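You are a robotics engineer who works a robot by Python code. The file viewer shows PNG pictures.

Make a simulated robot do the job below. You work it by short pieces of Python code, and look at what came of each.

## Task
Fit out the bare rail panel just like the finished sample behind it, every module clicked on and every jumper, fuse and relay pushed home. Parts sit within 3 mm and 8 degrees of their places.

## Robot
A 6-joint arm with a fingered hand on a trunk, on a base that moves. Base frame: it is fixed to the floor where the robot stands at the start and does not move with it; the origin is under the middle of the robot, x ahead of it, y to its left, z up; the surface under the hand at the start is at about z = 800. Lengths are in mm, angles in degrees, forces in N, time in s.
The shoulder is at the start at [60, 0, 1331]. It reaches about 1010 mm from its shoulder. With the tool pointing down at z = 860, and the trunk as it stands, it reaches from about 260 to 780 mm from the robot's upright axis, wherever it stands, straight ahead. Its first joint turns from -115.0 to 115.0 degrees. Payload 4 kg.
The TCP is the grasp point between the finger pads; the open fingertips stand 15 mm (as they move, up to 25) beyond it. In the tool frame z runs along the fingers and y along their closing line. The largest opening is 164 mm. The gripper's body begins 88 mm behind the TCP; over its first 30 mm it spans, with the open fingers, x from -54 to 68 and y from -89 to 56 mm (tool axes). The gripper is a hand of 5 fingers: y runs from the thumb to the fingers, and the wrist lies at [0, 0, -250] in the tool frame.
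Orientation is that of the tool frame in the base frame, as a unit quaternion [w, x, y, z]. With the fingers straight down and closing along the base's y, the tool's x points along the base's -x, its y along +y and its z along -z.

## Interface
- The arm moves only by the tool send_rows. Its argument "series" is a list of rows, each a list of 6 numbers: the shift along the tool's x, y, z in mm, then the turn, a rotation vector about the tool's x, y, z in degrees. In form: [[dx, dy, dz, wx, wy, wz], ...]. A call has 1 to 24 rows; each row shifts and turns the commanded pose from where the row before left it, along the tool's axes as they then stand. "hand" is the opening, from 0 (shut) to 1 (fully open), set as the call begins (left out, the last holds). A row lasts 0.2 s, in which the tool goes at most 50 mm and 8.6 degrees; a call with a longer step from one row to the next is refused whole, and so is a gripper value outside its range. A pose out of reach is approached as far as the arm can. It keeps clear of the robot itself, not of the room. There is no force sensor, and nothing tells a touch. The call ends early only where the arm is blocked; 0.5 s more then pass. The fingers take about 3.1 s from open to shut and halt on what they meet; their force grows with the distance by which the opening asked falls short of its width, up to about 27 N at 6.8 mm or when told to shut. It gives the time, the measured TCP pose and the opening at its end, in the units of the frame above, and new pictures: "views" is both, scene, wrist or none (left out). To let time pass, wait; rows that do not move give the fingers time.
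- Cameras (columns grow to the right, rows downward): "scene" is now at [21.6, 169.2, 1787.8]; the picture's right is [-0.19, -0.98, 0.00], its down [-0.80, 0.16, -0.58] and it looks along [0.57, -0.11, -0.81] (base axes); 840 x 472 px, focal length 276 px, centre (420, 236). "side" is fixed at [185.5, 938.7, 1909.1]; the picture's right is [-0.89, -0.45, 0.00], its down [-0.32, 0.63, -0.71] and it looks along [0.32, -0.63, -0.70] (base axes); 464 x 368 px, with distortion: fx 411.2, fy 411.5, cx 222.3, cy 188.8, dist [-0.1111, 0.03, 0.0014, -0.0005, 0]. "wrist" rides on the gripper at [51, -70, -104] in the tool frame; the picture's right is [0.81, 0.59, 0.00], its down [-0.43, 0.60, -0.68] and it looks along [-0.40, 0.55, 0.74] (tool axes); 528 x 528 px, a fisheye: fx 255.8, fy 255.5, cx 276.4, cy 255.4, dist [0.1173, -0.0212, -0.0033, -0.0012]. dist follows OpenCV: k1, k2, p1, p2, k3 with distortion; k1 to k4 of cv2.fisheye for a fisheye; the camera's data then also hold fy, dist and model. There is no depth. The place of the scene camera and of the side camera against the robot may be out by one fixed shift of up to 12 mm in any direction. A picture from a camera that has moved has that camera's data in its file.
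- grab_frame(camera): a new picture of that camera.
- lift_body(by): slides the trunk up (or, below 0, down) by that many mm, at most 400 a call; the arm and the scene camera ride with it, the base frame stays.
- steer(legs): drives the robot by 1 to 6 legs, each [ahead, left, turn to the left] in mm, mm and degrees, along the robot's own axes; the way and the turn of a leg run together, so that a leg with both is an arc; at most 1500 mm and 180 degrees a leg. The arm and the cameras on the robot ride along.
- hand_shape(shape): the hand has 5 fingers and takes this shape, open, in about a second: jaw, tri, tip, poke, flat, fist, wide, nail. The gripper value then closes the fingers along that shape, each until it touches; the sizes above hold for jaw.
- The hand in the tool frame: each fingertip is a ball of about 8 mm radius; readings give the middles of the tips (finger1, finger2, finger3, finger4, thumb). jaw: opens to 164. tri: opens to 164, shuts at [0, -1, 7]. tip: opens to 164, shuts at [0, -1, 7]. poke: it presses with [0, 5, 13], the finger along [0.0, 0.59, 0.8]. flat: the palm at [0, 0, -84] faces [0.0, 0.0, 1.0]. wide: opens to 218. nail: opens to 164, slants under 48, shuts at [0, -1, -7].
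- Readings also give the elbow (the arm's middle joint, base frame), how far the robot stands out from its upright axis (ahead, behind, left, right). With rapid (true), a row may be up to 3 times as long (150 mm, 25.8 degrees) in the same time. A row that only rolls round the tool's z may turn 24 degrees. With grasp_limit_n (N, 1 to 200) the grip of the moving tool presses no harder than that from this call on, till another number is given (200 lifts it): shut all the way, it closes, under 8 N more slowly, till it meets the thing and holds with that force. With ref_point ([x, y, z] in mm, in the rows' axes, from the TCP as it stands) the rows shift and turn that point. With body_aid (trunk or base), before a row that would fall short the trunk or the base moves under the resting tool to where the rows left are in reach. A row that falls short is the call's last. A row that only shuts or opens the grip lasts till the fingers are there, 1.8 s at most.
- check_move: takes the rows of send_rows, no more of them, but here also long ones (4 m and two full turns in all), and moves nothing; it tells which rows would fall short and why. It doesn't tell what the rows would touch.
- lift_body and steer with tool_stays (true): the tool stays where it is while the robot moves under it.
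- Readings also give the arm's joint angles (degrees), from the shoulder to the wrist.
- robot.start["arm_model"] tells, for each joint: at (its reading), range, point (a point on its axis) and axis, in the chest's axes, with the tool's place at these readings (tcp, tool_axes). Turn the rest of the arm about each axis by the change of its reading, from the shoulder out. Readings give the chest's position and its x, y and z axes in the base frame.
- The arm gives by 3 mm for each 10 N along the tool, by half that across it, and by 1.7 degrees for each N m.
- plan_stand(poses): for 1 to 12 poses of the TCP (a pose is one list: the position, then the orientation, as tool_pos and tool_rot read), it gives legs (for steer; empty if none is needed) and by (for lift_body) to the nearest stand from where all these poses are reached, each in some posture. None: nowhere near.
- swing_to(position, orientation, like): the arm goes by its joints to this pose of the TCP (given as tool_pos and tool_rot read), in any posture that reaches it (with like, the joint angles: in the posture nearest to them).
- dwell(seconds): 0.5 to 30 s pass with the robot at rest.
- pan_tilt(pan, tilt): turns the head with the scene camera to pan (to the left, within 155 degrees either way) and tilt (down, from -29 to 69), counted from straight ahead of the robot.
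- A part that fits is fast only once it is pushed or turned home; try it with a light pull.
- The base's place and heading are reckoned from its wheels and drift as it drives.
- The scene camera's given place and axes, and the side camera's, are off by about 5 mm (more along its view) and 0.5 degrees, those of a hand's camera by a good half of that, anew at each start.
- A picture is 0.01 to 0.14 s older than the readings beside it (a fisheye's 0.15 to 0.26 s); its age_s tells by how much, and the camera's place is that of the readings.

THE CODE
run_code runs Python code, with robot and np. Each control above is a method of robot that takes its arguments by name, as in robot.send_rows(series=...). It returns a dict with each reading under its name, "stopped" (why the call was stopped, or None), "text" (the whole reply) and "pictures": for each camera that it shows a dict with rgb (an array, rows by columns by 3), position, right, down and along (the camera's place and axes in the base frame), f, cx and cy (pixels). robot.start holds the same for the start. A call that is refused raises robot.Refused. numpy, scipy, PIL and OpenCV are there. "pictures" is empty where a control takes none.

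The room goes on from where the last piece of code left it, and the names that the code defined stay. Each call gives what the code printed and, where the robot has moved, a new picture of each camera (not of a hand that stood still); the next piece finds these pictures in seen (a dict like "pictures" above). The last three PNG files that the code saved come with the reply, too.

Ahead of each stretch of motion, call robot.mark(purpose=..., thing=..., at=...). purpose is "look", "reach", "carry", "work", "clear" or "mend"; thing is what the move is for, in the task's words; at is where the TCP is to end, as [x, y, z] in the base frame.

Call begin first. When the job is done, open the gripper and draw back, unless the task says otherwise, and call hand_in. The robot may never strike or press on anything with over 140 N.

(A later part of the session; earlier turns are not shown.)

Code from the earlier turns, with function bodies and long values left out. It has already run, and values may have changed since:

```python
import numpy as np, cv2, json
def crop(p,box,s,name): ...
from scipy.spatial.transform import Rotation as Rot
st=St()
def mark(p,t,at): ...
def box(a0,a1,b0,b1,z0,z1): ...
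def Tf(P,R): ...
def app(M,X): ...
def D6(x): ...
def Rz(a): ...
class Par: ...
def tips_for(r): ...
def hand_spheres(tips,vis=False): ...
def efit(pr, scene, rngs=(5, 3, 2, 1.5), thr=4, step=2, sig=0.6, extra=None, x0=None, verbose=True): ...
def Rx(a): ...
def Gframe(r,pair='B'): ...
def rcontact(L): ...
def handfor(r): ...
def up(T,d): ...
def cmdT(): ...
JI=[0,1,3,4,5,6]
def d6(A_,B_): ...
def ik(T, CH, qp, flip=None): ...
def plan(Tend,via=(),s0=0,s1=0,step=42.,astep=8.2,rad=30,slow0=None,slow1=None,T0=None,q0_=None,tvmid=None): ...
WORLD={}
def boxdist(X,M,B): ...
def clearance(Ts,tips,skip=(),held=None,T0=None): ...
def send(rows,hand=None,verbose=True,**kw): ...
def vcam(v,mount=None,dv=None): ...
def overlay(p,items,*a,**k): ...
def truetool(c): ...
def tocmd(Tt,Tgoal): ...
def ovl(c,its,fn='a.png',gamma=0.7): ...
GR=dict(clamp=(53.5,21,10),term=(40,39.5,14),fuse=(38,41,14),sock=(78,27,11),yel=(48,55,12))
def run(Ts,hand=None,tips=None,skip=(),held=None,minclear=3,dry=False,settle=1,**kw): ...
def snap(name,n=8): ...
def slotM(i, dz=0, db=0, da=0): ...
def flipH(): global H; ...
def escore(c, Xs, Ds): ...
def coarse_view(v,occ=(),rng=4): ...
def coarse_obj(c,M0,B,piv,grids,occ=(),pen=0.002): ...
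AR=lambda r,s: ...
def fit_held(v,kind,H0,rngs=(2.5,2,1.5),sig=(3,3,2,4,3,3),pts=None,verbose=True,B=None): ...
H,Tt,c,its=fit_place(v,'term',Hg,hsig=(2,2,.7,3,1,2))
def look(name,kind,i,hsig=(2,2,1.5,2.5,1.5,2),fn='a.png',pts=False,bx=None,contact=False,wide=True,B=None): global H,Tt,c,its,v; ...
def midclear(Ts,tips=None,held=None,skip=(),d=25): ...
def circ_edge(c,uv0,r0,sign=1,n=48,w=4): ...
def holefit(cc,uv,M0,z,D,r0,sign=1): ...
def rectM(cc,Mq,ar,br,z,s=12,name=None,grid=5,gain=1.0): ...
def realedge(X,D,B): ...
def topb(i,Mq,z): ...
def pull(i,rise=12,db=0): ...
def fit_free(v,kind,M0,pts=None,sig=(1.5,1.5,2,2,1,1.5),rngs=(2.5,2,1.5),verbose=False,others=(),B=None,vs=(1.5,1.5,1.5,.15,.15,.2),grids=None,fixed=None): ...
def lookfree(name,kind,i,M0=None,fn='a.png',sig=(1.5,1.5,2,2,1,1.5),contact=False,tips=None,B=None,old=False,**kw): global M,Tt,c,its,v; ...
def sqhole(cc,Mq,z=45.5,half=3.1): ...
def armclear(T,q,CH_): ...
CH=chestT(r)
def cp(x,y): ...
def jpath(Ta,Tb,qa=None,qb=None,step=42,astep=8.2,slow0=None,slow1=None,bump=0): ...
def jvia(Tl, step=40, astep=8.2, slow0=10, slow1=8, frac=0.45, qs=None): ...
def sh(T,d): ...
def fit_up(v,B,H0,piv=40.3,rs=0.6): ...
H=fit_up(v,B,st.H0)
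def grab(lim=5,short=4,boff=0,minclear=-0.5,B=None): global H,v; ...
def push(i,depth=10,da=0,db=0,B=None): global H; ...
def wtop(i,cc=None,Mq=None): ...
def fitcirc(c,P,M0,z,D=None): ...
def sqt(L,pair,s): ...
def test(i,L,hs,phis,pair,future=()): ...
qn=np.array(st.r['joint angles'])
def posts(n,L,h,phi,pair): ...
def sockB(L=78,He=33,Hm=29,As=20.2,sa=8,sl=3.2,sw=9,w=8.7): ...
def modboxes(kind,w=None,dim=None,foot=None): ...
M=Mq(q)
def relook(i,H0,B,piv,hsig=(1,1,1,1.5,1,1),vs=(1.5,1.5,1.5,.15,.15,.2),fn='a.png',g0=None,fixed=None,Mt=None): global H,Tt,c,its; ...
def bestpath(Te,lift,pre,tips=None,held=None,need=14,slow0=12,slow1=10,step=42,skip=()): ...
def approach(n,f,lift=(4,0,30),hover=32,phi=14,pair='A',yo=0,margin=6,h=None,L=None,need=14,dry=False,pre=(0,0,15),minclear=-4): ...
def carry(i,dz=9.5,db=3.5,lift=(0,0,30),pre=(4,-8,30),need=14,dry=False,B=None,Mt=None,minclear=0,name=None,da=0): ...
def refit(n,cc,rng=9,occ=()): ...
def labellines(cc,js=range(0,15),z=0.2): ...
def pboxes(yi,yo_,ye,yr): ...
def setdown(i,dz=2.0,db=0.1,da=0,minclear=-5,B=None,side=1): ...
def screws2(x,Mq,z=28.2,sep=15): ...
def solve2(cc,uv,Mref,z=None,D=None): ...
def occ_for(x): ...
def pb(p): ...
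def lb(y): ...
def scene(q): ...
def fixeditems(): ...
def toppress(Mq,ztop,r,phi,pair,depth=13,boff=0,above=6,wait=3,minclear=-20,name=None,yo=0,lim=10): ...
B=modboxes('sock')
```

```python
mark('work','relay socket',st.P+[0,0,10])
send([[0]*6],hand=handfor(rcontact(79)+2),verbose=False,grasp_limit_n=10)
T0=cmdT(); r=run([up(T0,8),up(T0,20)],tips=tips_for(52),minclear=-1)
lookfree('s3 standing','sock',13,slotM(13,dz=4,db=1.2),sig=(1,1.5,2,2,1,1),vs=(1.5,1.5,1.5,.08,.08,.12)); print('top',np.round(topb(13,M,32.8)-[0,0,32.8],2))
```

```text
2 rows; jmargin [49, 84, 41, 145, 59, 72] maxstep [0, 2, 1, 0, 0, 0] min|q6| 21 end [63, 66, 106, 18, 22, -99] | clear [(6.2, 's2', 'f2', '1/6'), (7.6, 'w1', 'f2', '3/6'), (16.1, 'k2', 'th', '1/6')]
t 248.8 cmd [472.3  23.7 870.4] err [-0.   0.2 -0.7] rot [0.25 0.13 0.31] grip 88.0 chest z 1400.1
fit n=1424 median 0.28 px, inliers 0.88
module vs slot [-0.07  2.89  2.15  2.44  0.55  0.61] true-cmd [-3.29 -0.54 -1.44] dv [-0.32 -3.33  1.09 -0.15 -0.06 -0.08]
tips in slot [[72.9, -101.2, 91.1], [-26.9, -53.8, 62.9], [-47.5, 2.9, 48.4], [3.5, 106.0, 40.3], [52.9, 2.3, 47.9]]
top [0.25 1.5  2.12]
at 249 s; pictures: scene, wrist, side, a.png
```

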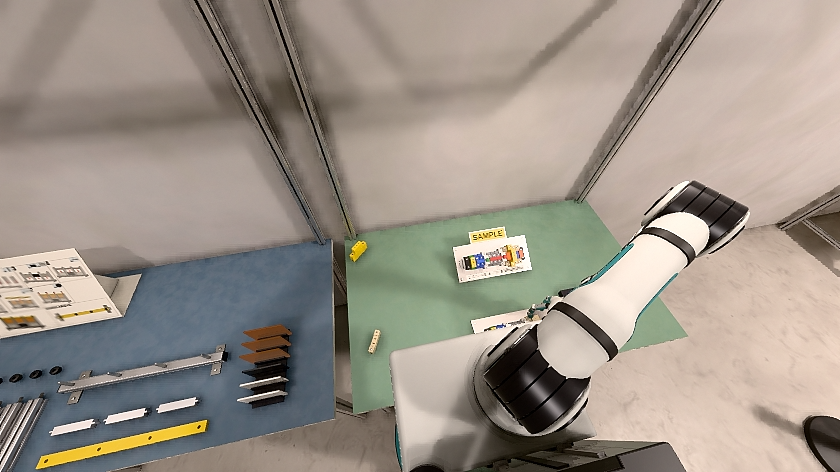

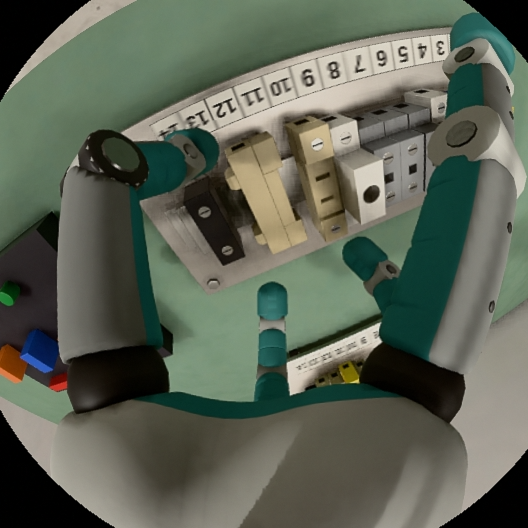

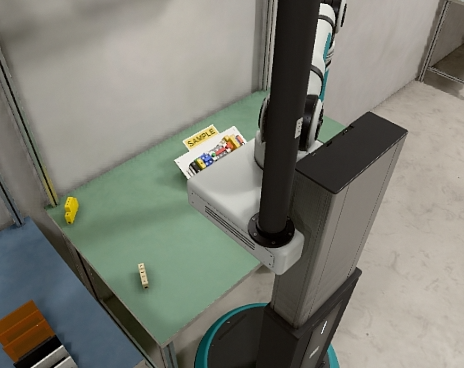

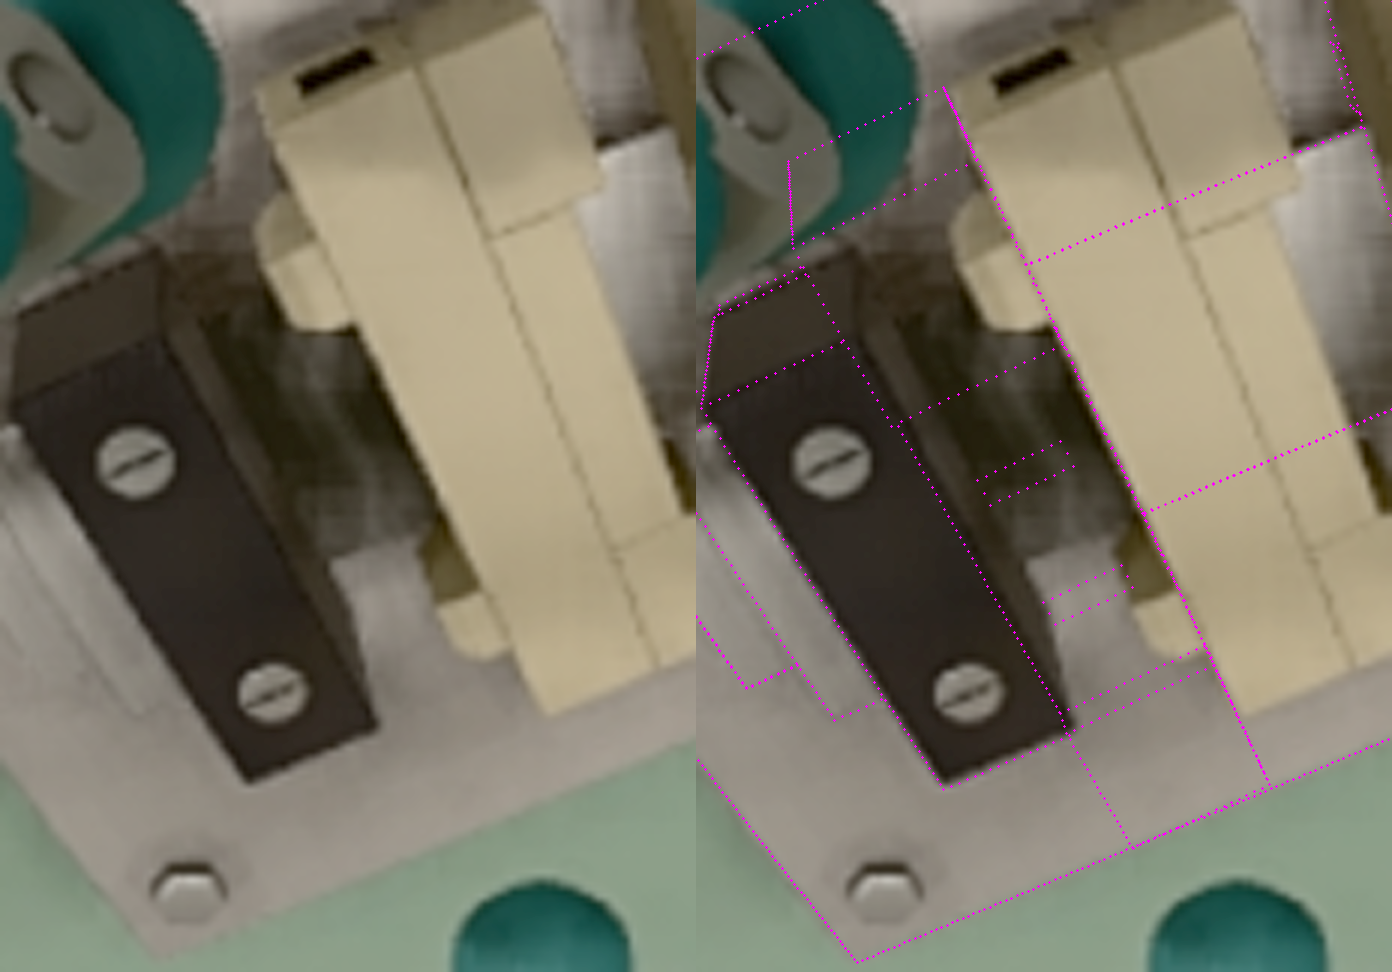

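```python
B=modboxes('sock'); v=snap('s3 fallen'); M0=slotM(12)@Tf([0,9,13.6],Rx(90))
c=vcam(v); dv0=coarse_view(v,[(M0,B),(slotM(12),[box(-45,45,-30,25,0,30)])]); c=vcam(v,dv=dv0)
M1,g=coarse_obj(c,M0,B,np.array([0,0,17.]),[AR(6,1),[0],AR(10,1),[0],AR(8,1),[0]],occ=fixeditems()[2:]); print(g)
pr=Par(); pr.add('v',np.zeros(6),(1.5,1.5,1.5,.08,.08,.12)); pr.add('m',np.zeros(6),(2,1,2,1.5,2,1.5))
scene=lambda q:[(vcam(v,dv=q['v']),[(M1@D6(q['m']),B)]+fixeditems(),[])]
q=efit(pr,scene,(2.5,2,1.5),thr=2.5,step=2,x0=np.r_[dv0,np.zeros(6)]); c,its,_=scene(q)[0]; v['dv']=q['v']; Mf=its[0][0]; Tt=truetool(c)
print(np.round(d6(slotM(12)@Tf([0,0,0],Rx(90)),Mf),2)); X=np.linalg.inv(slotM(12))@Mf
print('in slot-12 frame: foot',np.round(app(X,[0,0,0]),1),'top near/far',np.round(app(X,[39.5,0,32.8]),1),np.round(app(X,[-39.5,0,32.8]),1),'socket10 face b=',-36-0.2+8.7,'clamp face',36+.65-8.7,'true-cmd',np.round(Tt[:3,3]-st.P,2))
overlay(c,its,'a.png',5,bx=(190,105,345,275),gamma=0.8,both=True)
```

```text
[ 0.  0. -8.  0.  1.  0.]
fit n=1919 median 0.28 px, inliers 0.88
[ -0.2   13.23 -16.31  -0.31   0.9    1.03]
in slot-12 frame: foot [-0.2 16.3 13.2] top near/far [ 39.8 -15.9  14.1] [-39.2 -17.1  12.7] socket10 face b= -27.500000000000004 clamp face 27.95 true-cmd [-3.3  -0.6  -1.49]
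at 249 s; pictures: a.png
```

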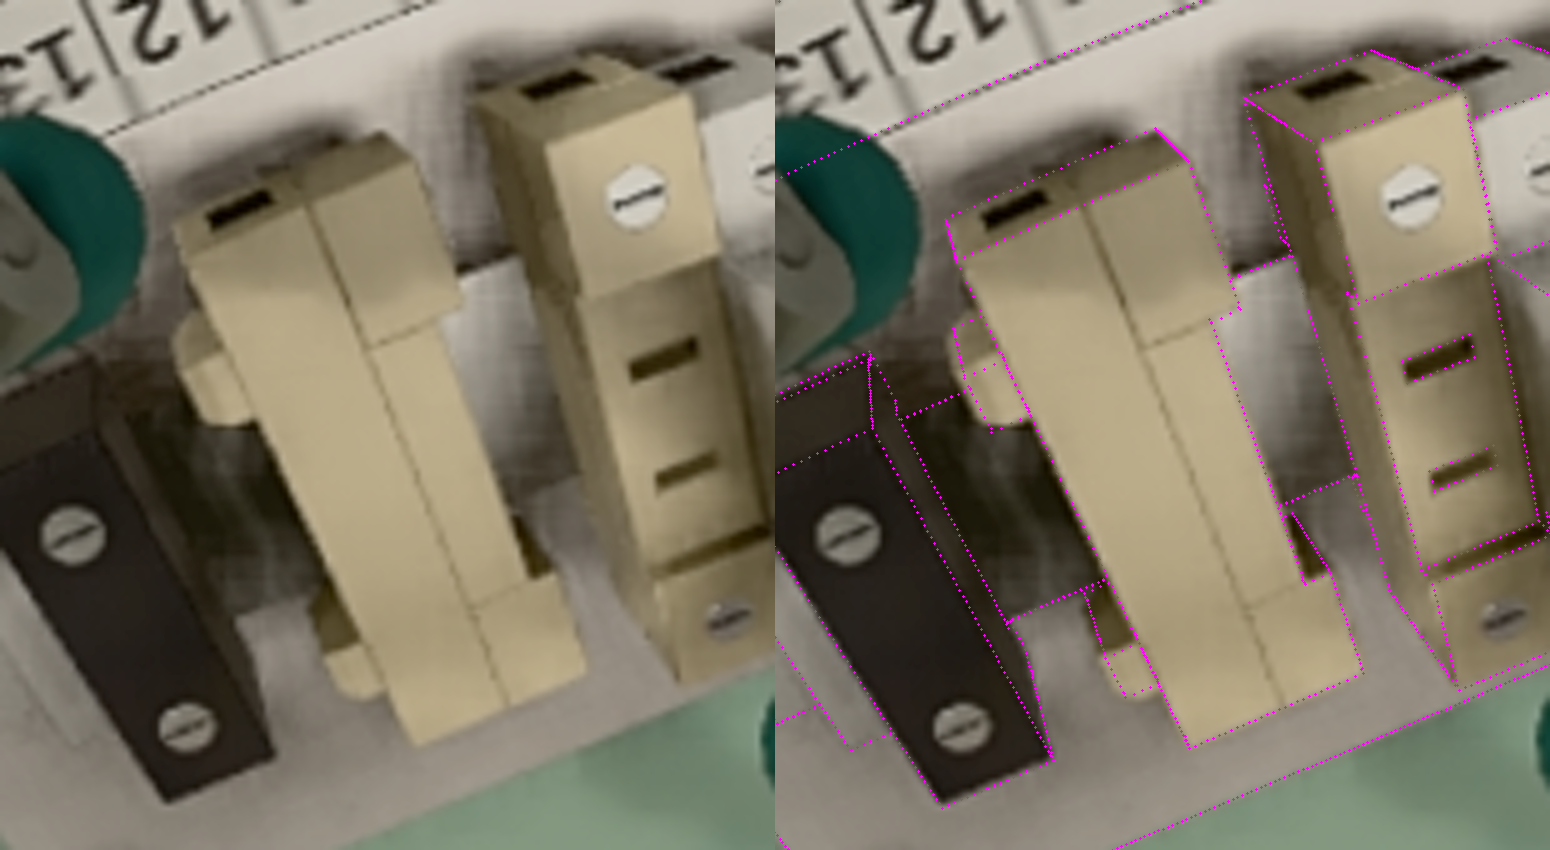

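```python
WORLD.pop('s3',None); S12=slotM(12); Mfall=Mf.copy()
def Ry(a): return Rot.from_euler('y',a,degrees=True).as_matrix()
NEAR=[k for k in WORLD if k not in('wall','sample','stand','s1','y')]
def fastclear(T,tips,extra=None):
    S_,Rr,F=hand_spheres(tips); X=app(T,S_); best=(99,)
    for k in NEAR:
        d=boxdist(X,*WORLD[k])-Rr; j=d.argmin()
        if d[j]<best[0]: best=(round(float(d[j]),1),k,int(F[j]))
    return best
res=[]
for pair in 'AB':
 for far in(0,1):
  for da in(0,-7,-14):
    sgn=-1 if far else 1; best=[]
    for yo in(-12,-8,-4,0,4,8,12):
      for phi in range(-8,27,4):
        for zz in(13.4,17,19.5):
          for ps in(-5,0,5):
            if zz+47*np.sin(np.radians(abs(ps)))>20.6: continue
            Mq=S12@Tf([da*sgn,-11.2+(abs(yo)*0.8-3 if abs(yo)>4 else 0),zz],Rx(-phi)@Ry(ps)@Rz(yo+(0 if far else 180))); T=Mq@np.linalg.inv(Gframe(rcontact(79),pair))
            c2=fastclear(T,sqt(79,pair,.5))
            if c2[0]<-3: continue
            c1=fastclear(T,tips_for(rcontact(79)+3)); best.append((min(c1[0],c2[0]),yo,phi,zz,ps,c1,c2))
    best.sort(reverse=True); print(pair,'thumb far' if far else 'thumb near',da,best[:2])
```

```text
A thumb near 0 [(0.1, 12, 16, 19.5, 0, (0.4, 'panel', 2), (0.1, 'table', 3)), (-2.3, 8, 16, 19.5, 0, (-0.4, 'panel', 2), (-2.3, 'k2', 2))]
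A thumb near -7 [(0.1, 12, 16, 19.5, 0, (0.4, 'panel', 2), (0.1, 'table', 3)), (-0.4, 8, 16, 19.5, 0, (-0.4, 'panel', 2), (1.0, 'table', 3))]
A thumb near -14 [(0.1, 12, 16, 19.5, 0, (0.4, 'panel', 2), (0.1, 'table', 3)), (-0.4, 8, 16, 19.5, 0, (-0.4, 'panel', 2), (1.0, 'table', 3))]
A thumb far 0 []
A thumb far -7 [(-2.7, 12, 8, 13.4, 5, (2.4, 'panel', 1), (-2.7, 's2', 2)), (-2.7, 12, 4, 19.5, 0, (5.7, 's2', 4), (-2.7, 's2', 2))]
A thumb far -14 [(3.3, 8, 12, 19.5, 0, (5.7, 's2', 4), (3.3, 'w1', 2)), (3.3, 8, 12, 17, 0, (5.7, 's2', 4), (3.3, 'w1', 2))]
B thumb near 0 []
B thumb near -7 [(-2.7, -12, 8, 13.4, -5, (2.4, 'panel', 2), (-2.7, 's2', 1)), (-2.7, -12, 4, 19.5, 0, (5.7, 's2', 4), (-2.7, 's2', 1))]
B thumb near -14 [(3.3, -8, 12, 19.5, 0, (5.7, 's2', 4), (3.3, 'w1', 1)), (3.3, -8, 12, 17, 0, (5.7, 's2', 4), (3.3, 'w1', 1))]
B thumb far 0 [(0.1, -12, 16, 19.5, 0, (0.4, 'panel', 1), (0.1, 'table', 0)), (-2.3, -8, 16, 19.5, 0, (-0.4, 'panel', 1), (-2.3, 'k2', 1))]
B thumb far -7 [(0.1, -12, 16, 19.5, 0, (0.4, 'panel', 1), (0.1, 'table', 0)), (-0.4, -8, 16, 19.5, 0, (-0.4, 'panel', 1), (1.0, 'table', 0))]
B thumb far -14 [(0.1, -12, 16, 19.5, 0, (0.4, 'panel', 1), (0.1, 'table', 0)), (-0.4, -8, 16, 19.5, 0, (-0.4, 'panel', 1), (1.0, 'table', 0))]
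at 249 s; pictures: none, as the robot has not moved
```

```python
def pinchT(Mq,zm,bm,yo,phi,r):
    # Mq: fallen socket; pinch axis through module point (0,bm,zm); hand roughly upright
    P=app(Mq,[0,bm,zm]); ax=Mq[:3,0]; yaw=np.degrees(np.arctan2(ax[1],ax[0]))
    return Tf(P,Rz(yaw)@Rx(-phi)@Rz(yo+180))@np.linalg.inv(Gframe(r,'B'))
piv=app(Mfall,[39.5,0,26.]); 
for shf in(-12,-14):
    Mq=Tf(piv+S12[:3,0]*shf,Rz(-4))@Tf(-piv,np.eye(3))@Mfall
    print('COM',np.round(app(np.linalg.inv(S12)@Mq,[0,0,18.]),1))
    for yo in(0,-3,-5):
        for phi in(3,7,11):
            T=pinchT(Mq,26,1.0,yo,phi,rcontact(79)); print(shf,yo,phi,fastclear(T,tips_for(rcontact(79)+4)),fastclear(T,sqt(79,'B',.2)),fastclear(T,sqt(79,'B',.6)),np.round(ik(T,CH,qn)[JI]).astype(int).tolist())
# push pose
for r_ in(60,63,66):
    T=pinchT(Mfall,26,0.5,-4,7,r_); th=app(np.linalg.inv(Mfall)@T,tips_for(r_)[4]); T=sh(T,Mfall[:3,0]*(39.5+8+3-th[0])+Mfall[:3,2]*(26-th[2]))
    print(r_,np.round(app(np.linalg.inv(S12)@T,tips_for(r_)),1).tolist(),fastclear(T,tips_for(r_)),fastclear(sh(T,S12[:3,0]*-17),tips_for(r_)),[fastclear(up(T,d),tips_for(r_))[0] for d in(10,20,30)])
```

```text
COM [-11.3   1.1  13.3]
-12 0 3 (3.3, 'w1', 1) (-2.3, 'w1', 1) (-3.3, 'w1', 1) [56, 70, 111, 56, 2, -127]
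-12 0 7 (3.3, 'w1', 1) (-2.3, 'w1', 1) (-3.3, 'w1', 1) [58, 70, 109, 32, 8, -104]
-12 0 11 (3.2, 'w1', 1) (-2.3, 'w1', 1) (-3.4, 'w1', 1) [59, 71, 107, 27, 13, -101]
-12 -3 3 (4.5, 'w2', 0) (0.3, 'w1', 1) (-2.1, 'w2', 0) [56, 70, 111, 55, 2, -123]
-12 -3 7 (6.2, 'w1', 1) (0.3, 'w1', 1) (-0.8, 'w1', 1) [58, 70, 109, 32, 8, -101]
-12 -3 11 (6.1, 'w1', 1) (0.3, 'w1', 1) (-0.8, 'w1', 1) [59, 71, 106, 27, 13, -98]
-12 -5 3 (1.6, 'w2', 0) (-2.1, 'w2', 0) (-5.2, 'w2', 0) [56, 70, 111, 54, 2, -120]
-12 -5 7 (6.6, 's2', 4) (2.0, 'w1', 1) (-1.3, 'w2', 0) [58, 70, 109, 32, 8, -99]
-12 -5 11 (6.6, 's2', 4) (1.9, 'w1', 1) (0.8, 'w1', 1) [59, 71, 106, 27, 13, -96]
COM [-13.3   1.1  13.3]
-14 0 3 (5.3, 'w1', 1) (-0.3, 'w1', 1) (-1.3, 'w1', 1) [56, 70, 111, 53, 2, -124]
-14 0 7 (5.3, 'w1', 1) (-0.3, 'w1', 1) (-1.3, 'w1', 1) [57, 70, 109, 32, 8, -104]
-14 0 11 (5.2, 'w1', 1) (-0.3, 'w1', 1) (-1.4, 'w1', 1) [59, 71, 106, 27, 13, -101]
-14 -3 3 (3.0, 'w2', 0) (-0.7, 'w2', 0) (-3.2, 'w2', 0) [56, 70, 111, 52, 2, -120]
-14 -3 7 (8.2, 'w1', 1) (2.3, 'w1', 1) (-0.1, 'w2', 0) [57, 70, 109, 31, 8, -101]
-14 -3 11 (8.1, 'w1', 1) (2.3, 'w1', 1) (1.0, 'panel', 3) [59, 71, 106, 27, 14, -98]
-14 -5 3 (0.5, 'w2', 0) (-3.3, 'w2', 0) (-5.2, 'w2', 0) [56, 70, 111, 51, 2, -117]
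-14 -5 7 (6.6, 's2', 4) (4.0, 'w1', 1) (-1.6, 'g2', 0) [57, 70, 109, 31, 8, -98]
-14 -5 11 (6.6, 's2', 4) (3.8, 's2', 1) (1.0, 'panel', 3) [59, 71, 106, 27, 14, -96]
60 [[56.8, -120.4, 45.9], [-45.1, -70.4, 21.6], [-63.3, -2.8, 13.3], [-0.9, 94.9, 19.3], [50.7, -8.9, 14.2]] (4.3, 'w1', 1) (7.7, 'w2', 0) [4.4, 8.4, 16.2]
63 [[53.9, -121.1, 45.9], [-49.9, -73.5, 21.9], [-69.0, -2.5, 13.2], [-3.8, 94.1, 19.4], [50.7, -8.9, 14.2]] (8.0, 'panel', 2) (7.2, 'w2', 0) [10.1, 13.2, 16.5]
66 [[51.0, -121.9, 46.0], [-54.7, -76.6, 22.3], [-74.7, -2.2, 13.1], [-6.7, 93.4, 19.4], [50.7, -8.9, 14.2]] (7.9, 'panel', 2) (4.4, 'w2', 0) [13.7, 13.8, 16.5]
at 249 s; pictures: none, as the robot has not moved
```

```python
WORLD['s3']=(Mfall,B); r_=63
T=pinchT(Mfall,26,0.5,-4,9,r_); th=app(np.linalg.inv(Mfall)@T,tips_for(r_)[4]); Tpush=sh(T,Mfall[:3,0]*(39.5+8+4-th[0])+Mfall[:3,2]*(26-th[2]))
Tc=tocmd(Tt,Tpush); Tc[2,3]-=1.5; print(np.round(d6(cmdT(),Tc),1))
Ts=plan(Tc,via=[st.P+[0,0,4],Tc[:3,3]+[0,0,38],Tc[:3,3]+[0,0,20]],step=14,slow1=6,s1=18,rad=15)
off=Tt[:3,3]-st.P; print(clearance([sh(T,off) for T in Ts],tips_for(63),T0=sh(cmdT(),off)),clearance([sh(T,off) for T in Ts[:3]],tips_for(55)))
mark('mend','relay socket',Tpush[:3,3]); r=run(Ts,hand=handfor(63),tips=tips_for(63),minclear=-1.5)
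def lookfallen(name,M0,sig=(2,1,2,1.5,2,1.5),grid=None):
    global v,c,its,Tt,Mf
    v=snap(name); c=vcam(v); dv0=coarse_view(v,[(M0,B),(slotM(12),[box(-60,45,-25,25,0,30)])]); c=vcam(v,dv=dv0)
    M1,g=coarse_obj(c,M0,B,np.array([0,0,17.]),grid or [AR(4,1),[0],AR(4,1),[0],AR(5,1),[0]],occ=fixeditems()[2:])
    pr=Par(); pr.add('v',np.zeros(6),(1.5,1.5,1.5,.08,.08,.12)); pr.add('m',np.zeros(6),sig)
    scene=lambda q:[(vcam(v,dv=q['v']),[(M1@D6(q['m']),B)]+fixeditems(),[])]
    q=efit(pr,scene,(2.5,2,1.5),thr=2.5,step=2,x0=np.r_[dv0,np.zeros(6)]); c,its,_=scene(q)[0]; v['dv']=q['v']; Mf=its[0][0]; Tt=truetool(c); X=np.linalg.inv(S12)@Mf
    print('COM',np.round(app(X,[0,0,18.]),1),'axis',np.round(X[:3,0],3),'up',np.round(X[:3,2],3),'true-cmd',np.round(Tt[:3,3]-st.P,2)); print('tips in socket',np.round(app(np.linalg.inv(Mf)@Tt,v['tips']),1).tolist()); print('tips in slot12',np.round(app(np.linalg.inv(S12)@Tt,v['tips']),1).tolist()); ovl(c,its,'a.png')
lookfallen('s3 before push',Mfall)
```

```text
[15.8 17.9 43.5  2.1 -4.9  3.5]
[(4.0, 's3', 'th', '18/18'), (6.1, 'panel', 'f3', '18/18'), (9.1, 'w1', 'f2', '17/18'), (12.3, 'g3', 'f2', '15/18')] [(11.7, 'w1', 'f2', '1/7'), (13.6, 's2', 'th', '7/7'), (14.2, 's3', 'th', '7/7'), (16.7, 'g3', 'f2', '6/7')]
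6 rows; jmargin [50, 83, 36, 138, 62, 74] maxstep [2, 2, 2, 2, 3, 1] min|q6| 10 end [58, 70, 108, 26, 10, -98] | clear [(0.7, 's3', 'th', '18/18'), (7.6, 'panel', 'f3', '18/18'), (12.0, 's2', 'th', '15/18')]
t 250.4 cmd [484.8  54.2 833.3] err [-1.5  0.8 -0.3] rot [0.13 0.22 0.  ] grip 110.2 chest z 1400.1
fit n=1891 median 0.27 px, inliers 0.82
COM [ 0.3 -2.  13.6] axis [1.    0.008 0.027] up [ 0.007 -1.     0.012] true-cmd [-3.11  0.44  1.6 ]
tips in socket [[53.6, 33.9, 138.2], [-50.0, 11.7, 89.4], [-68.2, 1.6, 19.3], [-1.1, 4.5, -77.4], [50.8, 0.8, 26.4]]
tips in slot12 [[53.8, -121.4, 50.4], [-49.5, -73.6, 24.8], [-67.9, -3.8, 13.4], [-1.6, 93.4, 16.9], [51.1, -10.0, 15.9]]
at 250 s; pictures: scene, wrist, side, a.png
```

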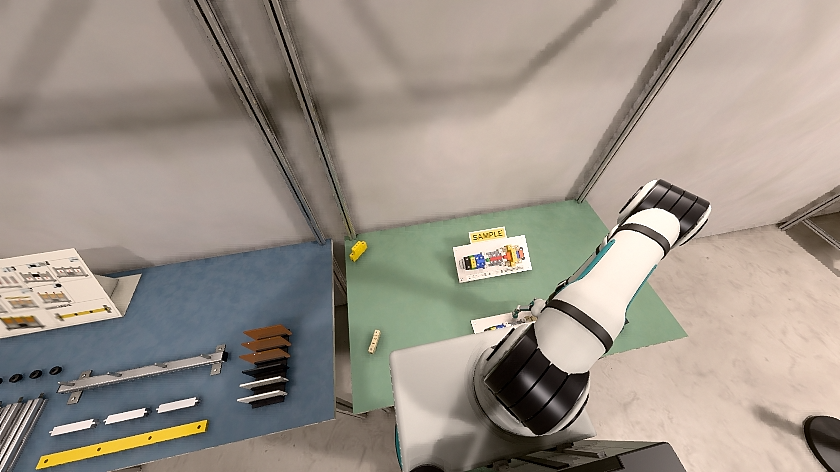

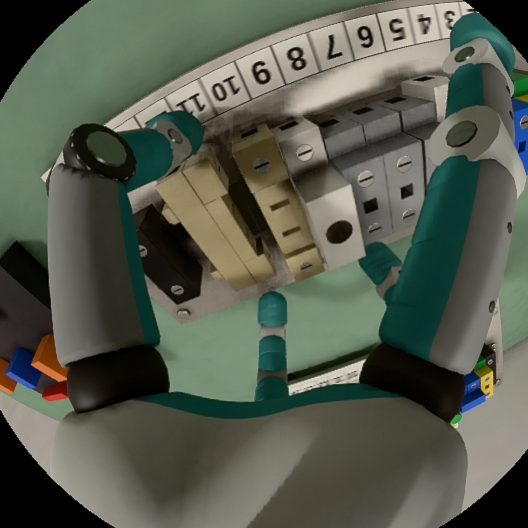

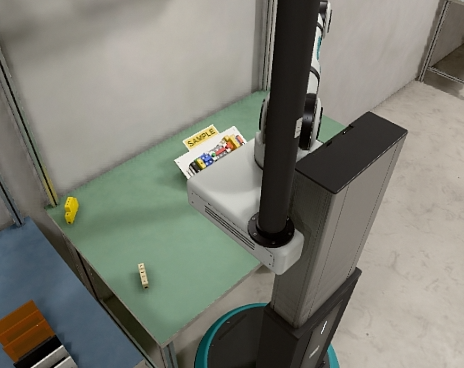

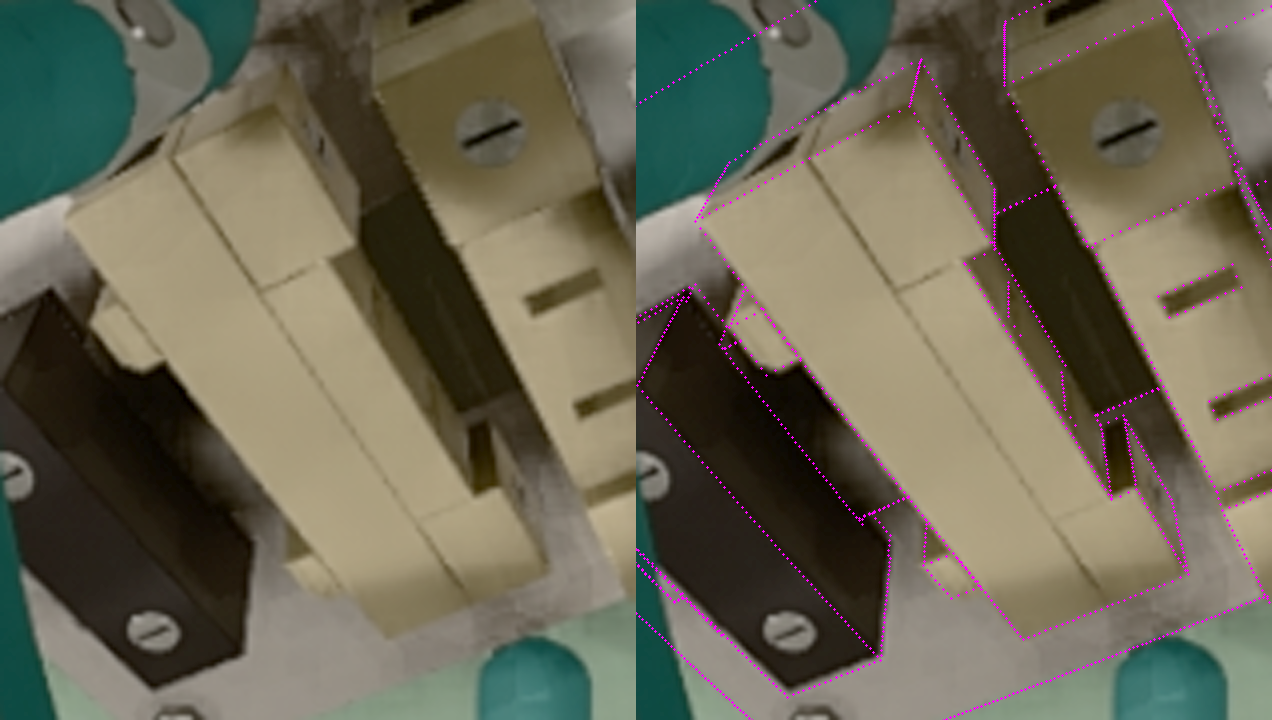

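```python
e=S12[:3,:3]@np.array([-17.0,0.5,-0.8]); T0=cmdT(); mark('mend','relay socket',st.P+e)
r=run([sh(T0,e*f) for f in(.2,.45,.7,.9,1)],skip=('s3',),minclear=2)
piv=app(Mf,[39.5,0,26.]); M0=Tf(piv+S12[:3,0]*-13,Rz(-3))@Tf(-piv,np.eye(3))@Mf
lookfallen('s3 pushed',M0)
```

```text
5 rows; jmargin [55, 84, 39, 138, 70, 74] maxstep [1, 0, 1, 0, 0, 1] min|q6| 10 end [56, 71, 106, 25, 11, -95] | clear [(5.2, 'w2', 'f1', '15/15'), (5.7, 'g2', 'f1', '15/15'), (6.5, 'panel', 'f3', '4/15')]
t 251.7 cmd [501.8  53.6 832.5] err [ 1.   1.6 -0.2] rot [0.13 0.22 0.  ] grip 110.4 chest z 1400.1
fit n=1905 median 0.23 px, inliers 0.84
COM [-11.1   0.1  14.4] axis [ 0.998 -0.066  0.021] up [-0.066 -0.998  0.01 ] true-cmd [-4.2   0.1   0.75]
tips in socket [[57.5, 31.7, 135.7], [-49.3, 9.0, 94.4], [-72.4, -1.0, 25.8], [-12.5, 2.4, -75.5], [46.8, -1.2, 24.3]]
tips in slot12 [[37.9, -120.7, 48.5], [-65.5, -72.7, 23.1], [-83.8, -2.9, 11.9], [-17.4, 94.2, 15.5], [35.2, -9.2, 14.2]]
at 252 s; pictures: scene, wrist, side, a.png
```

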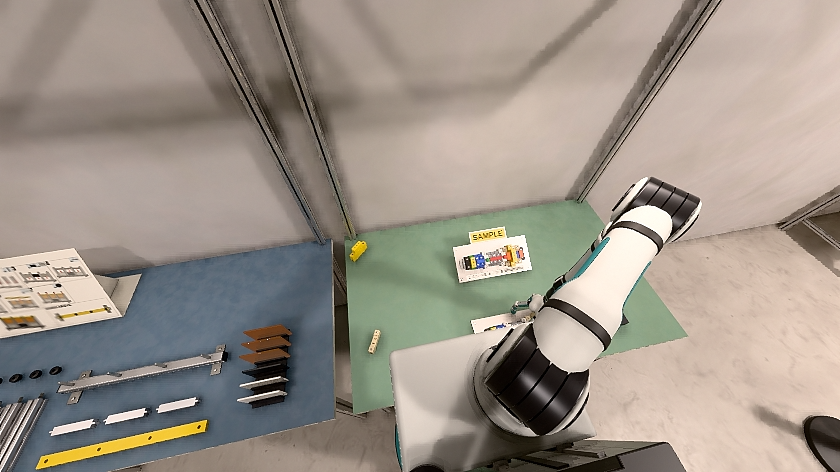

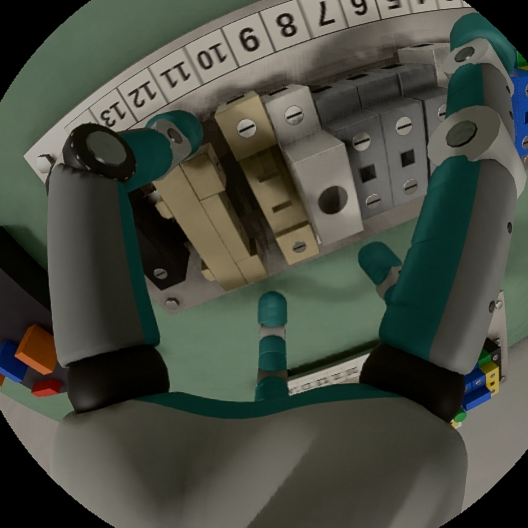

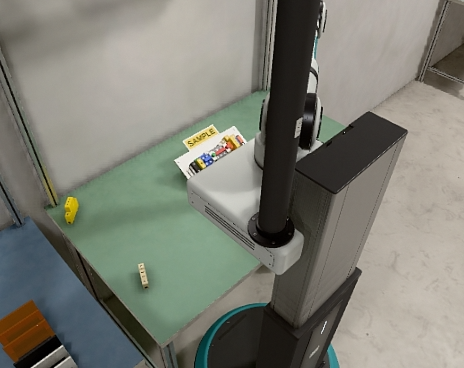

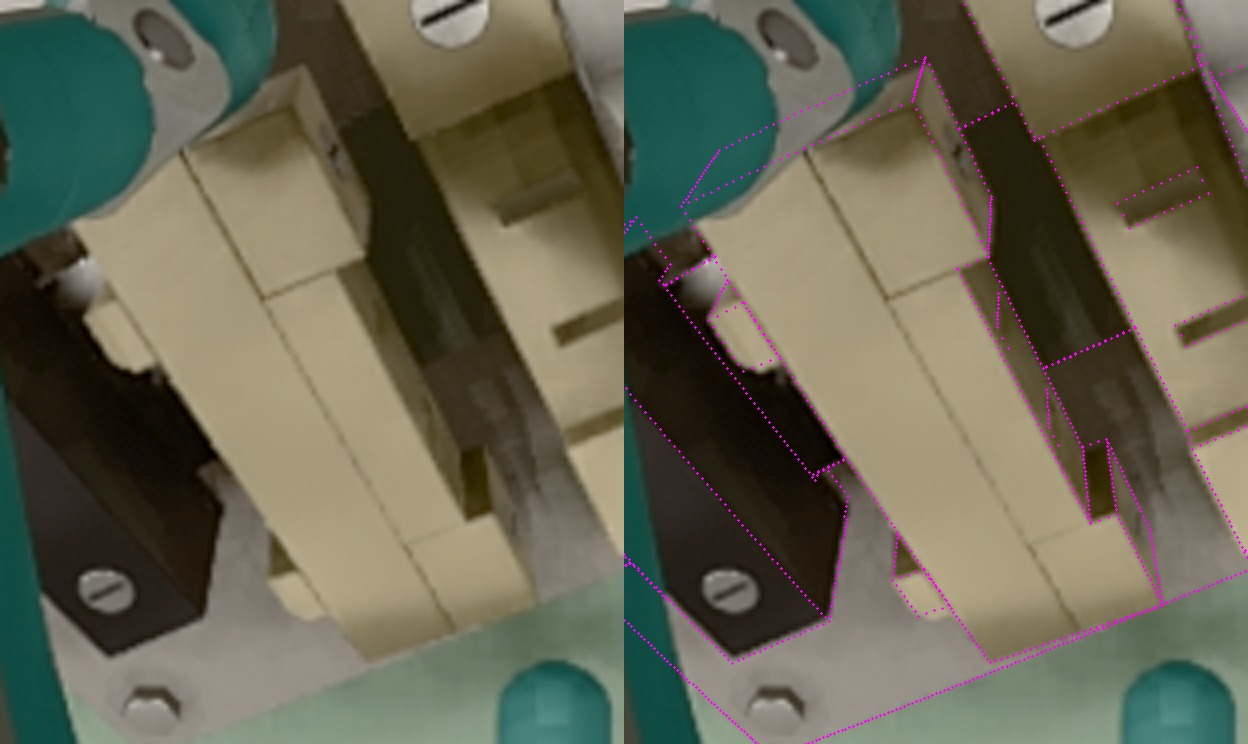

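```python
Mq=sh(Mf,Mf[:3,0]*-2.4+[0,0,-0.6]); Tg=pinchT(Mq,26.5,0.2,-3,9,rcontact(79)-2); print(fastclear(Tg,tips_for(63)),fastclear(Tg,tips_for(53)),fastclear(Tg,sqt(79,'B',.4)))
Tc=tocmd(Tt,Tg); d=d6(cmdT(),Tc); print(np.round(d,1)); T0=cmdT(); mark('mend','relay socket',Tg[:3,3])
r=run([T0@D6(d*f) for f in(.45,.85,1)],skip=('s3',),minclear=2,settle=0)
r=send([[0]*6]*4,hand=handfor(rcontact(79)-4),grasp_limit_n=2.5); print(r['fingertips'])
lookfallen('s3 repinched',Mq)
```

```text
(7.6, 'panel', 2) (6.9, 's2', 4) (2.5, 'w1', 1)
[ 0.3 -9.9 -0.1 -0.8 -0.2  3.3]
3 rows; jmargin [54, 84, 40, 134, 70, 74] maxstep [1, 0, 0, 2, 0, 2] min|q6| 11 end [58, 71, 107, 30, 11, -98] | clear [(5.7, 'w2', 'f1', '1/9'), (6.2, 'g2', 'f1', '1/9'), (6.2, 'panel', 'f3', '9/9')]
t 252.8 cmd [492.1  51.4 832.3] err [-0.3  1.2 -0.3] rot [ 0.32  0.17 -0.02] grip 110.4 chest z 1400.1
t 254.7 cmd [492.1  51.4 832.3] err [-1.3  1.7 -1.4] rot [0.28 0.3  0.32] grip 78.5 chest z 1400.1
[[104.0, -34.1, -3.5], [26.4, 37.4, 5.4], [-27.6, 40.1, 7.7], [-107.6, -35.1, -5.4], [0.4, -47.3, 5.5]]
fit n=1850 median 0.26 px, inliers 0.84
COM [-16.3   0.8  13.6] axis [ 0.994 -0.107  0.018] up [-0.107 -0.994  0.015] true-cmd [-3.09  0.06 -0.44]
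tips in socket [[65.9, 23.1, 128.0], [-25.7, 7.7, 77.3], [-44.6, -1.7, 27.4], [3.1, -3.3, -72.3], [47.2, -0.3, 27.6]]
tips in slot12 [[37.1, -115.3, 39.6], [-48.3, -55.3, 21.7], [-61.6, -3.9, 11.3], [-3.4, 90.2, 9.0], [29.6, -13.8, 14.3]]
at 255 s; pictures: scene, wrist, side, a.png
```

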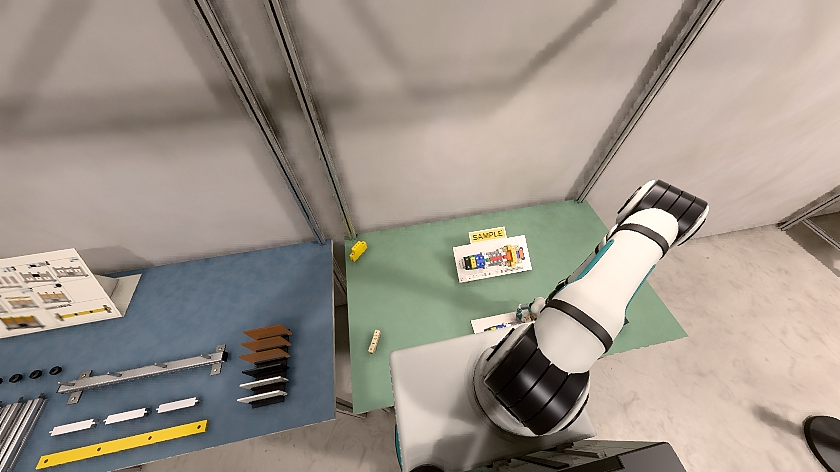

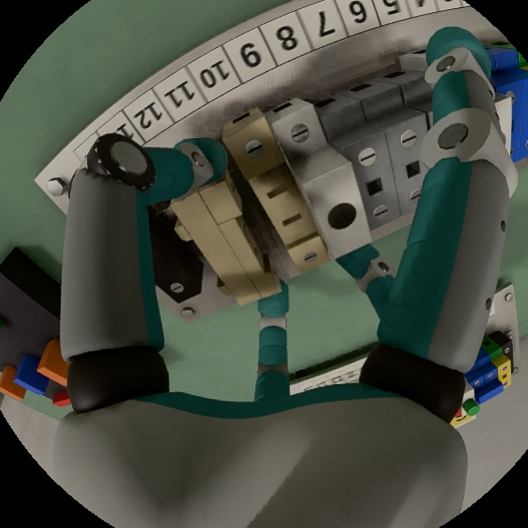

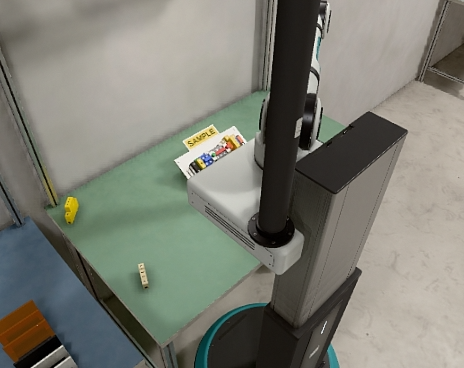

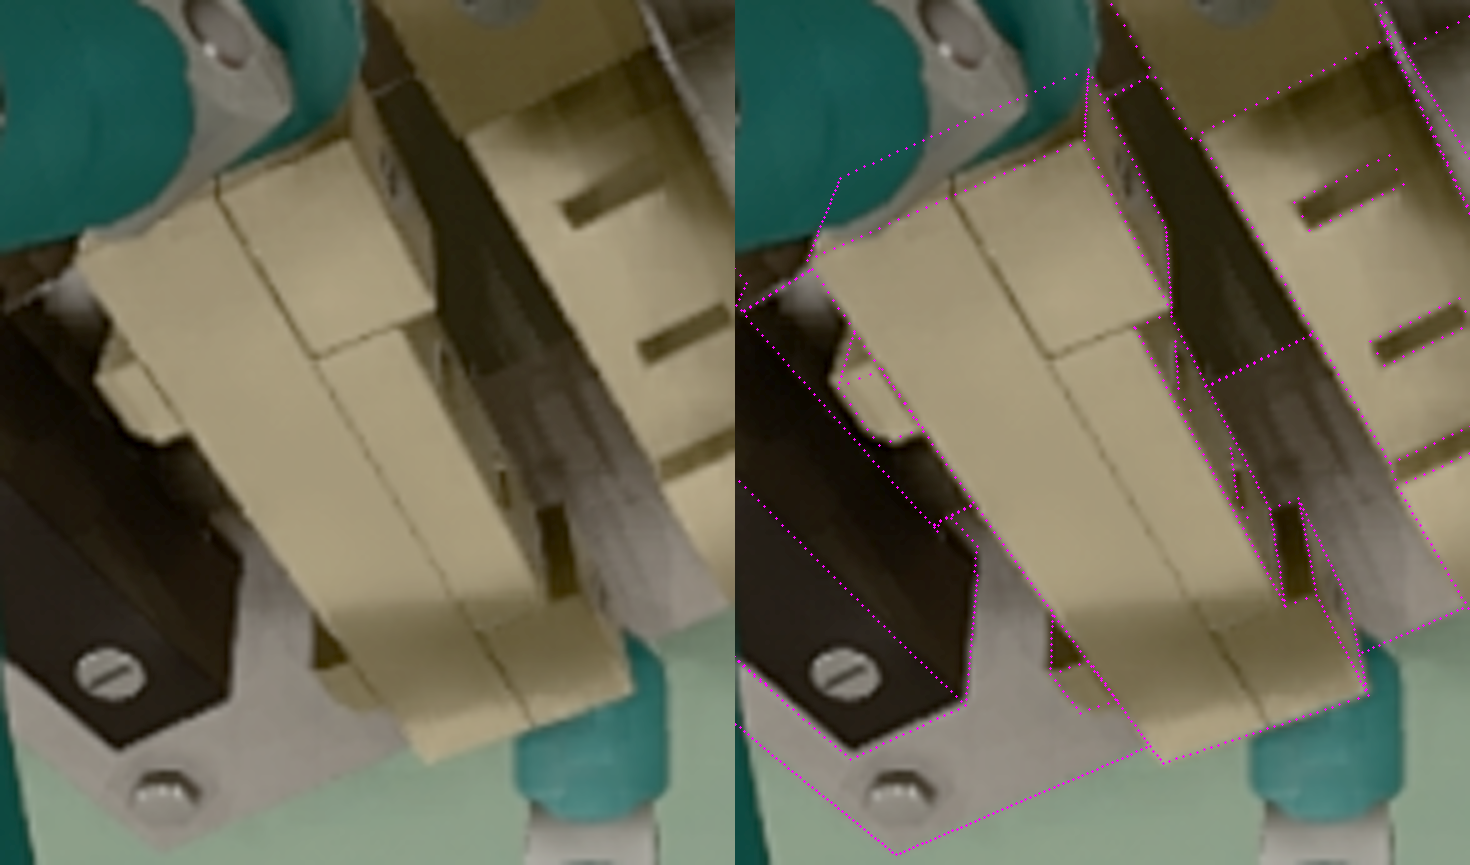

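```python
Pm=app(Tt,(np.array(st.r['fingertips'])[2]+np.array(st.r['fingertips'])[4])/2); Ts=[]
for db_,dz_,dphi in((.3,4,.5),(1,9,2),(2.2,15,3.5),(3.6,21,5),(5,26,6)):
    Tg=Tf(Pm+S12[:3,:3]@np.array([0,db_,dz_]),S12[:3,:3]@Rx(-dphi)@S12[:3,:3].T)@Tf(-Pm,np.eye(3))@Tt; Ts.append(tocmd(Tt,Tg))
print(clearance([Tt@np.linalg.inv(cmdT())@T for T in Ts],np.array(st.r['fingertips']),skip=('s3',)))
mark('mend','relay socket',Ts[-1][:3,3]); r=run(Ts,skip=('s3',),minclear=0,settle=2); print(r['fingertips'])
Hf=np.linalg.inv(Tt)@Mf; v=snap('s3 lifted'); crop(v,(150,100,370,330),5,'a.png')
```

```text
[(4.4, 's2', 'f2', '5/13'), (4.5, 'w1', 'f2', '1/13'), (6.0, 'w2', 'f1', '1/13'), (7.2, 'g2', 'f1', '1/13')]
5 rows; jmargin [52, 85, 40, 135, 60, 75] maxstep [1, 1, 1, 2, 3, 1] min|q6| 11 end [60, 68, 106, 23, 21, -93] | clear [(2.6, 'w2', 'f1', '1/15'), (2.7, 'g2', 'f1', '1/15'), (6.2, 'panel', 'th', '1/15')]
t 256.2 cmd [492.1  45.6 859.6] err [-1.7  1.8  1. ] rot [ 0.05 -0.03  0.1 ] grip 78.5 chest z 1400.1
[[104.0, -34.1, -3.5], [25.8, 36.3, 5.7], [-27.6, 40.1, 7.7], [-107.6, -35.1, -5.4], [0.4, -47.3, 5.5]]
at 256 s; pictures: scene, wrist, side, a.png
```

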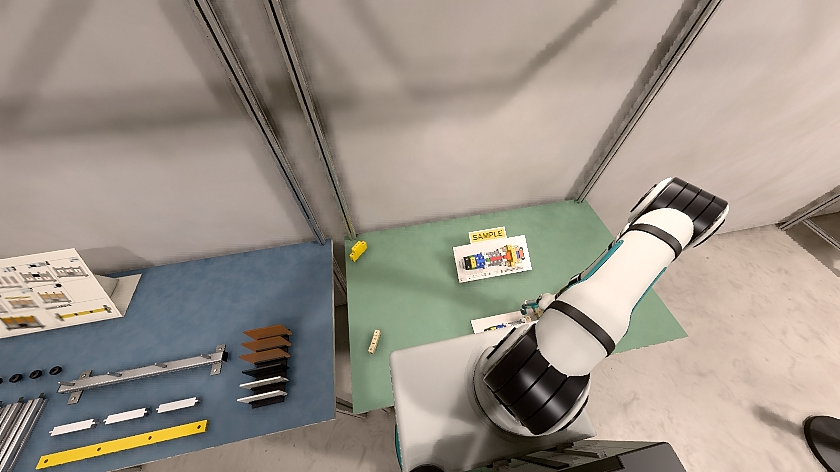

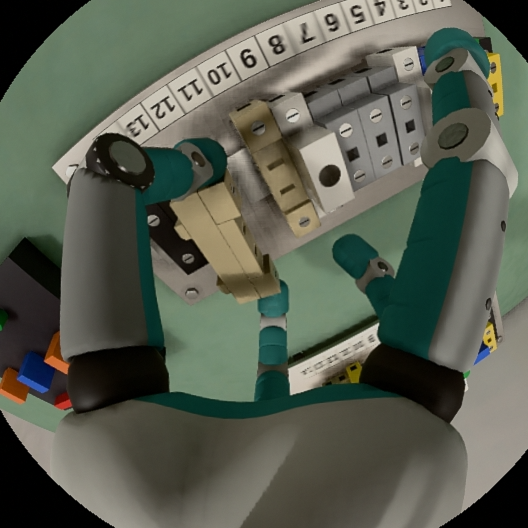

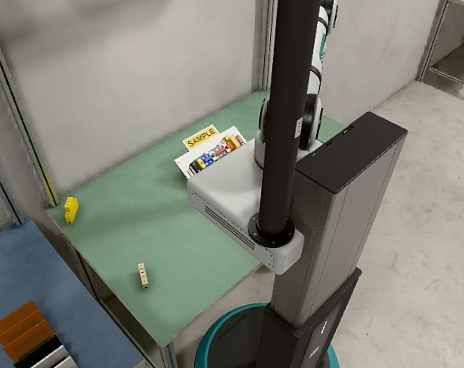

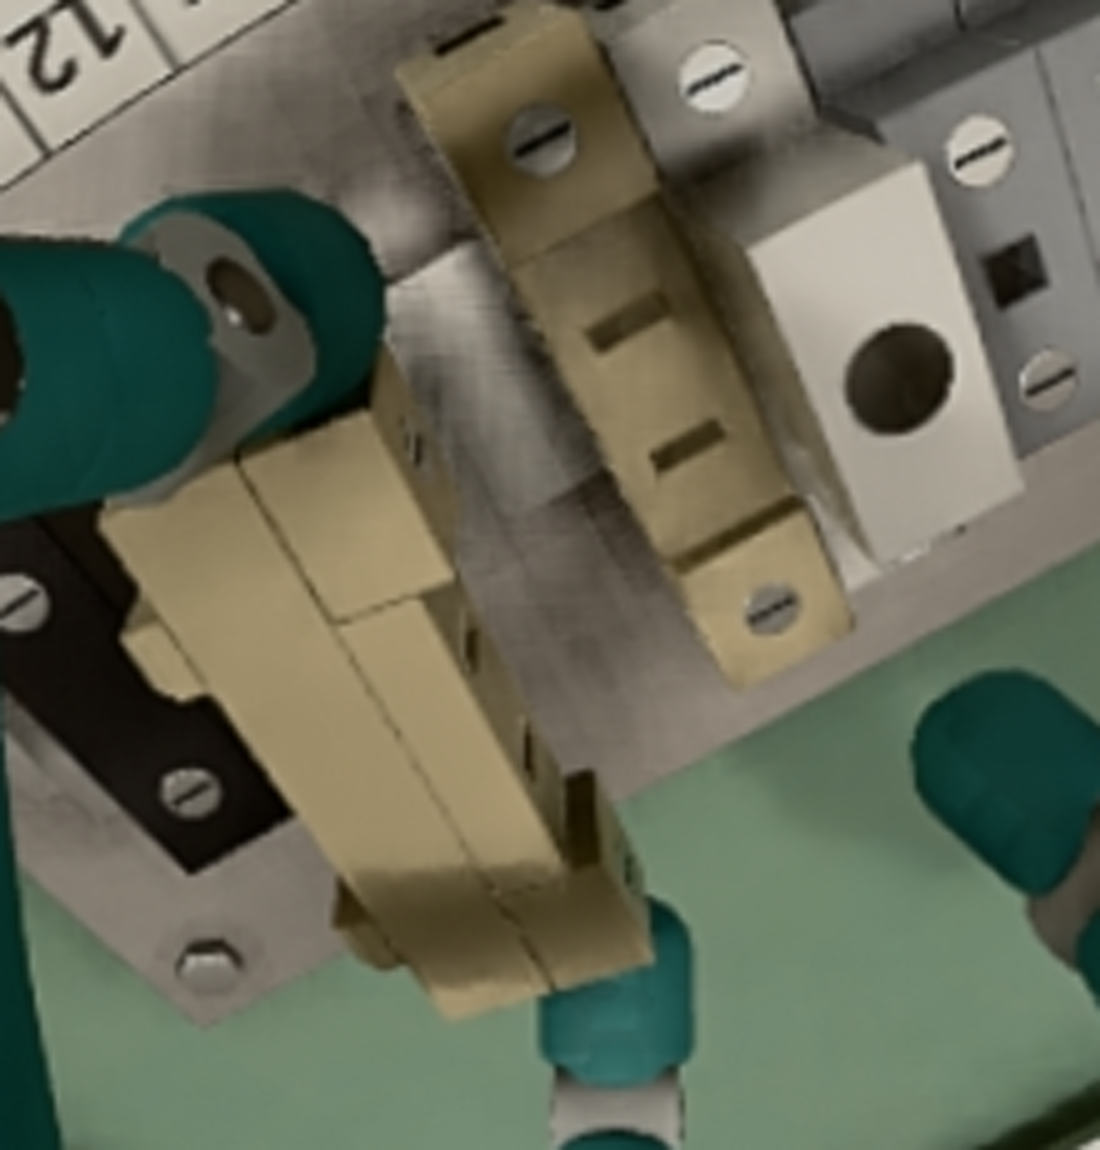

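```python
import inspect
print(st.r['text']); print(list(WORLD)); print(B); print(GR)
Ttool=cmdT(); Ttool[:3,3]+=[-3.1,0,-0.4]
lookfallen('s3 lifted again',Ttool@Hf)
```

```text
time: 256.2
tool_pos: [478.1, -119.0, 860.6]
tool_rot: [-0.059, 0.751, 0.647, 0.115]
grip_width: 78.5
shape: tip
fingertips: [[104.0, -34.1, -3.5], [25.8, 36.3, 5.7], [-27.6, 40.1, 7.7], [-107.6, -35.1, -5.4], [0.4, -47.3, 5.5]]
joint angles: [59.9, 67.4, 0.0, 106.3, 23.3, 20.4, -93.8]
elbow: [439.6, -97.3, 1499.4]
joints allow a turn about the tool's z of: [260.0, -80.0]
trunk travel left (down, up): [-929.0, 61.0]
robot x, y, heading: [318.4, 260.5, -19.7]
stands out: [355.0, 338.0, 308.0, 425.0]
chest position: [320.8, 256.8, 1400.1]
chest axes: [[0.9415, -0.3371, -0.0008], [0.3371, 0.9415, 0.001], [0.0004, -0.0012, 1.0]]
head pan, tilt: [-11.2, 54.5]
['table', 'wall', 'panel', 'sample', 'tray', 's1', 'y', 'k1', 'pe', 'stand', 'b1', 'b2', 'w2', 'g2', 'g1', 'g3', 'w1', 's2', 'k2', 's3']
[array([[-39.5,  -8.7,   5. ],
       [ 39.5,   8.7,  29. ]]), array([[-26.3 ,  -8.45,   0.  ],
       [-18.6 ,   8.45,   5.  ]]), array([[18.6 , -8.45,  0.  ],
       [26.3 ,  8.45,  5.  ]]), array([[-9.55, -4.5 , 29.  ],
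       [-6.45,  4.5 , 29.03]]), array([[ 6.45, -4.5 , 29.  ],
       [ 9.55,  4.5 , 29.03]]), array([[-39.5,  -8.7,  29. ],
       [-20.4,   8.7,  32.8]]), array([[20.4, -8.7, 29. ],
       [39.5,  8.7, 32.8]])]
{'clamp': (53.5, 21, 10), 'term': (40.3, 40.3, 14), 'fuse': (36.4, 40.3, 14), 'sock': (79, 27.5, 14), 'yel': (48.3, 55, 12)}
fit n=1775 median 0.23 px, inliers 0.87
COM [-16.2   6.6  39.4] axis [ 0.995 -0.103  0.019] up [-0.105 -0.981  0.162] true-cmd [-3.42 -0.62  1.08]
tips in socket [[65.7, 19.1, 129.6], [-24.8, 5.2, 76.9], [-44.3, -1.5, 27.5], [3.8, 1.8, -72.1], [47.5, 0.3, 28.1]]
tips in slot12 [[37.4, -106.5, 77.5], [-47.1, -47.8, 53.6], [-61.3, 1.6, 38.6], [-3.0, 94.8, 26.6], [30.0, -8.1, 42.2]]
at 256 s; pictures: a.png
```

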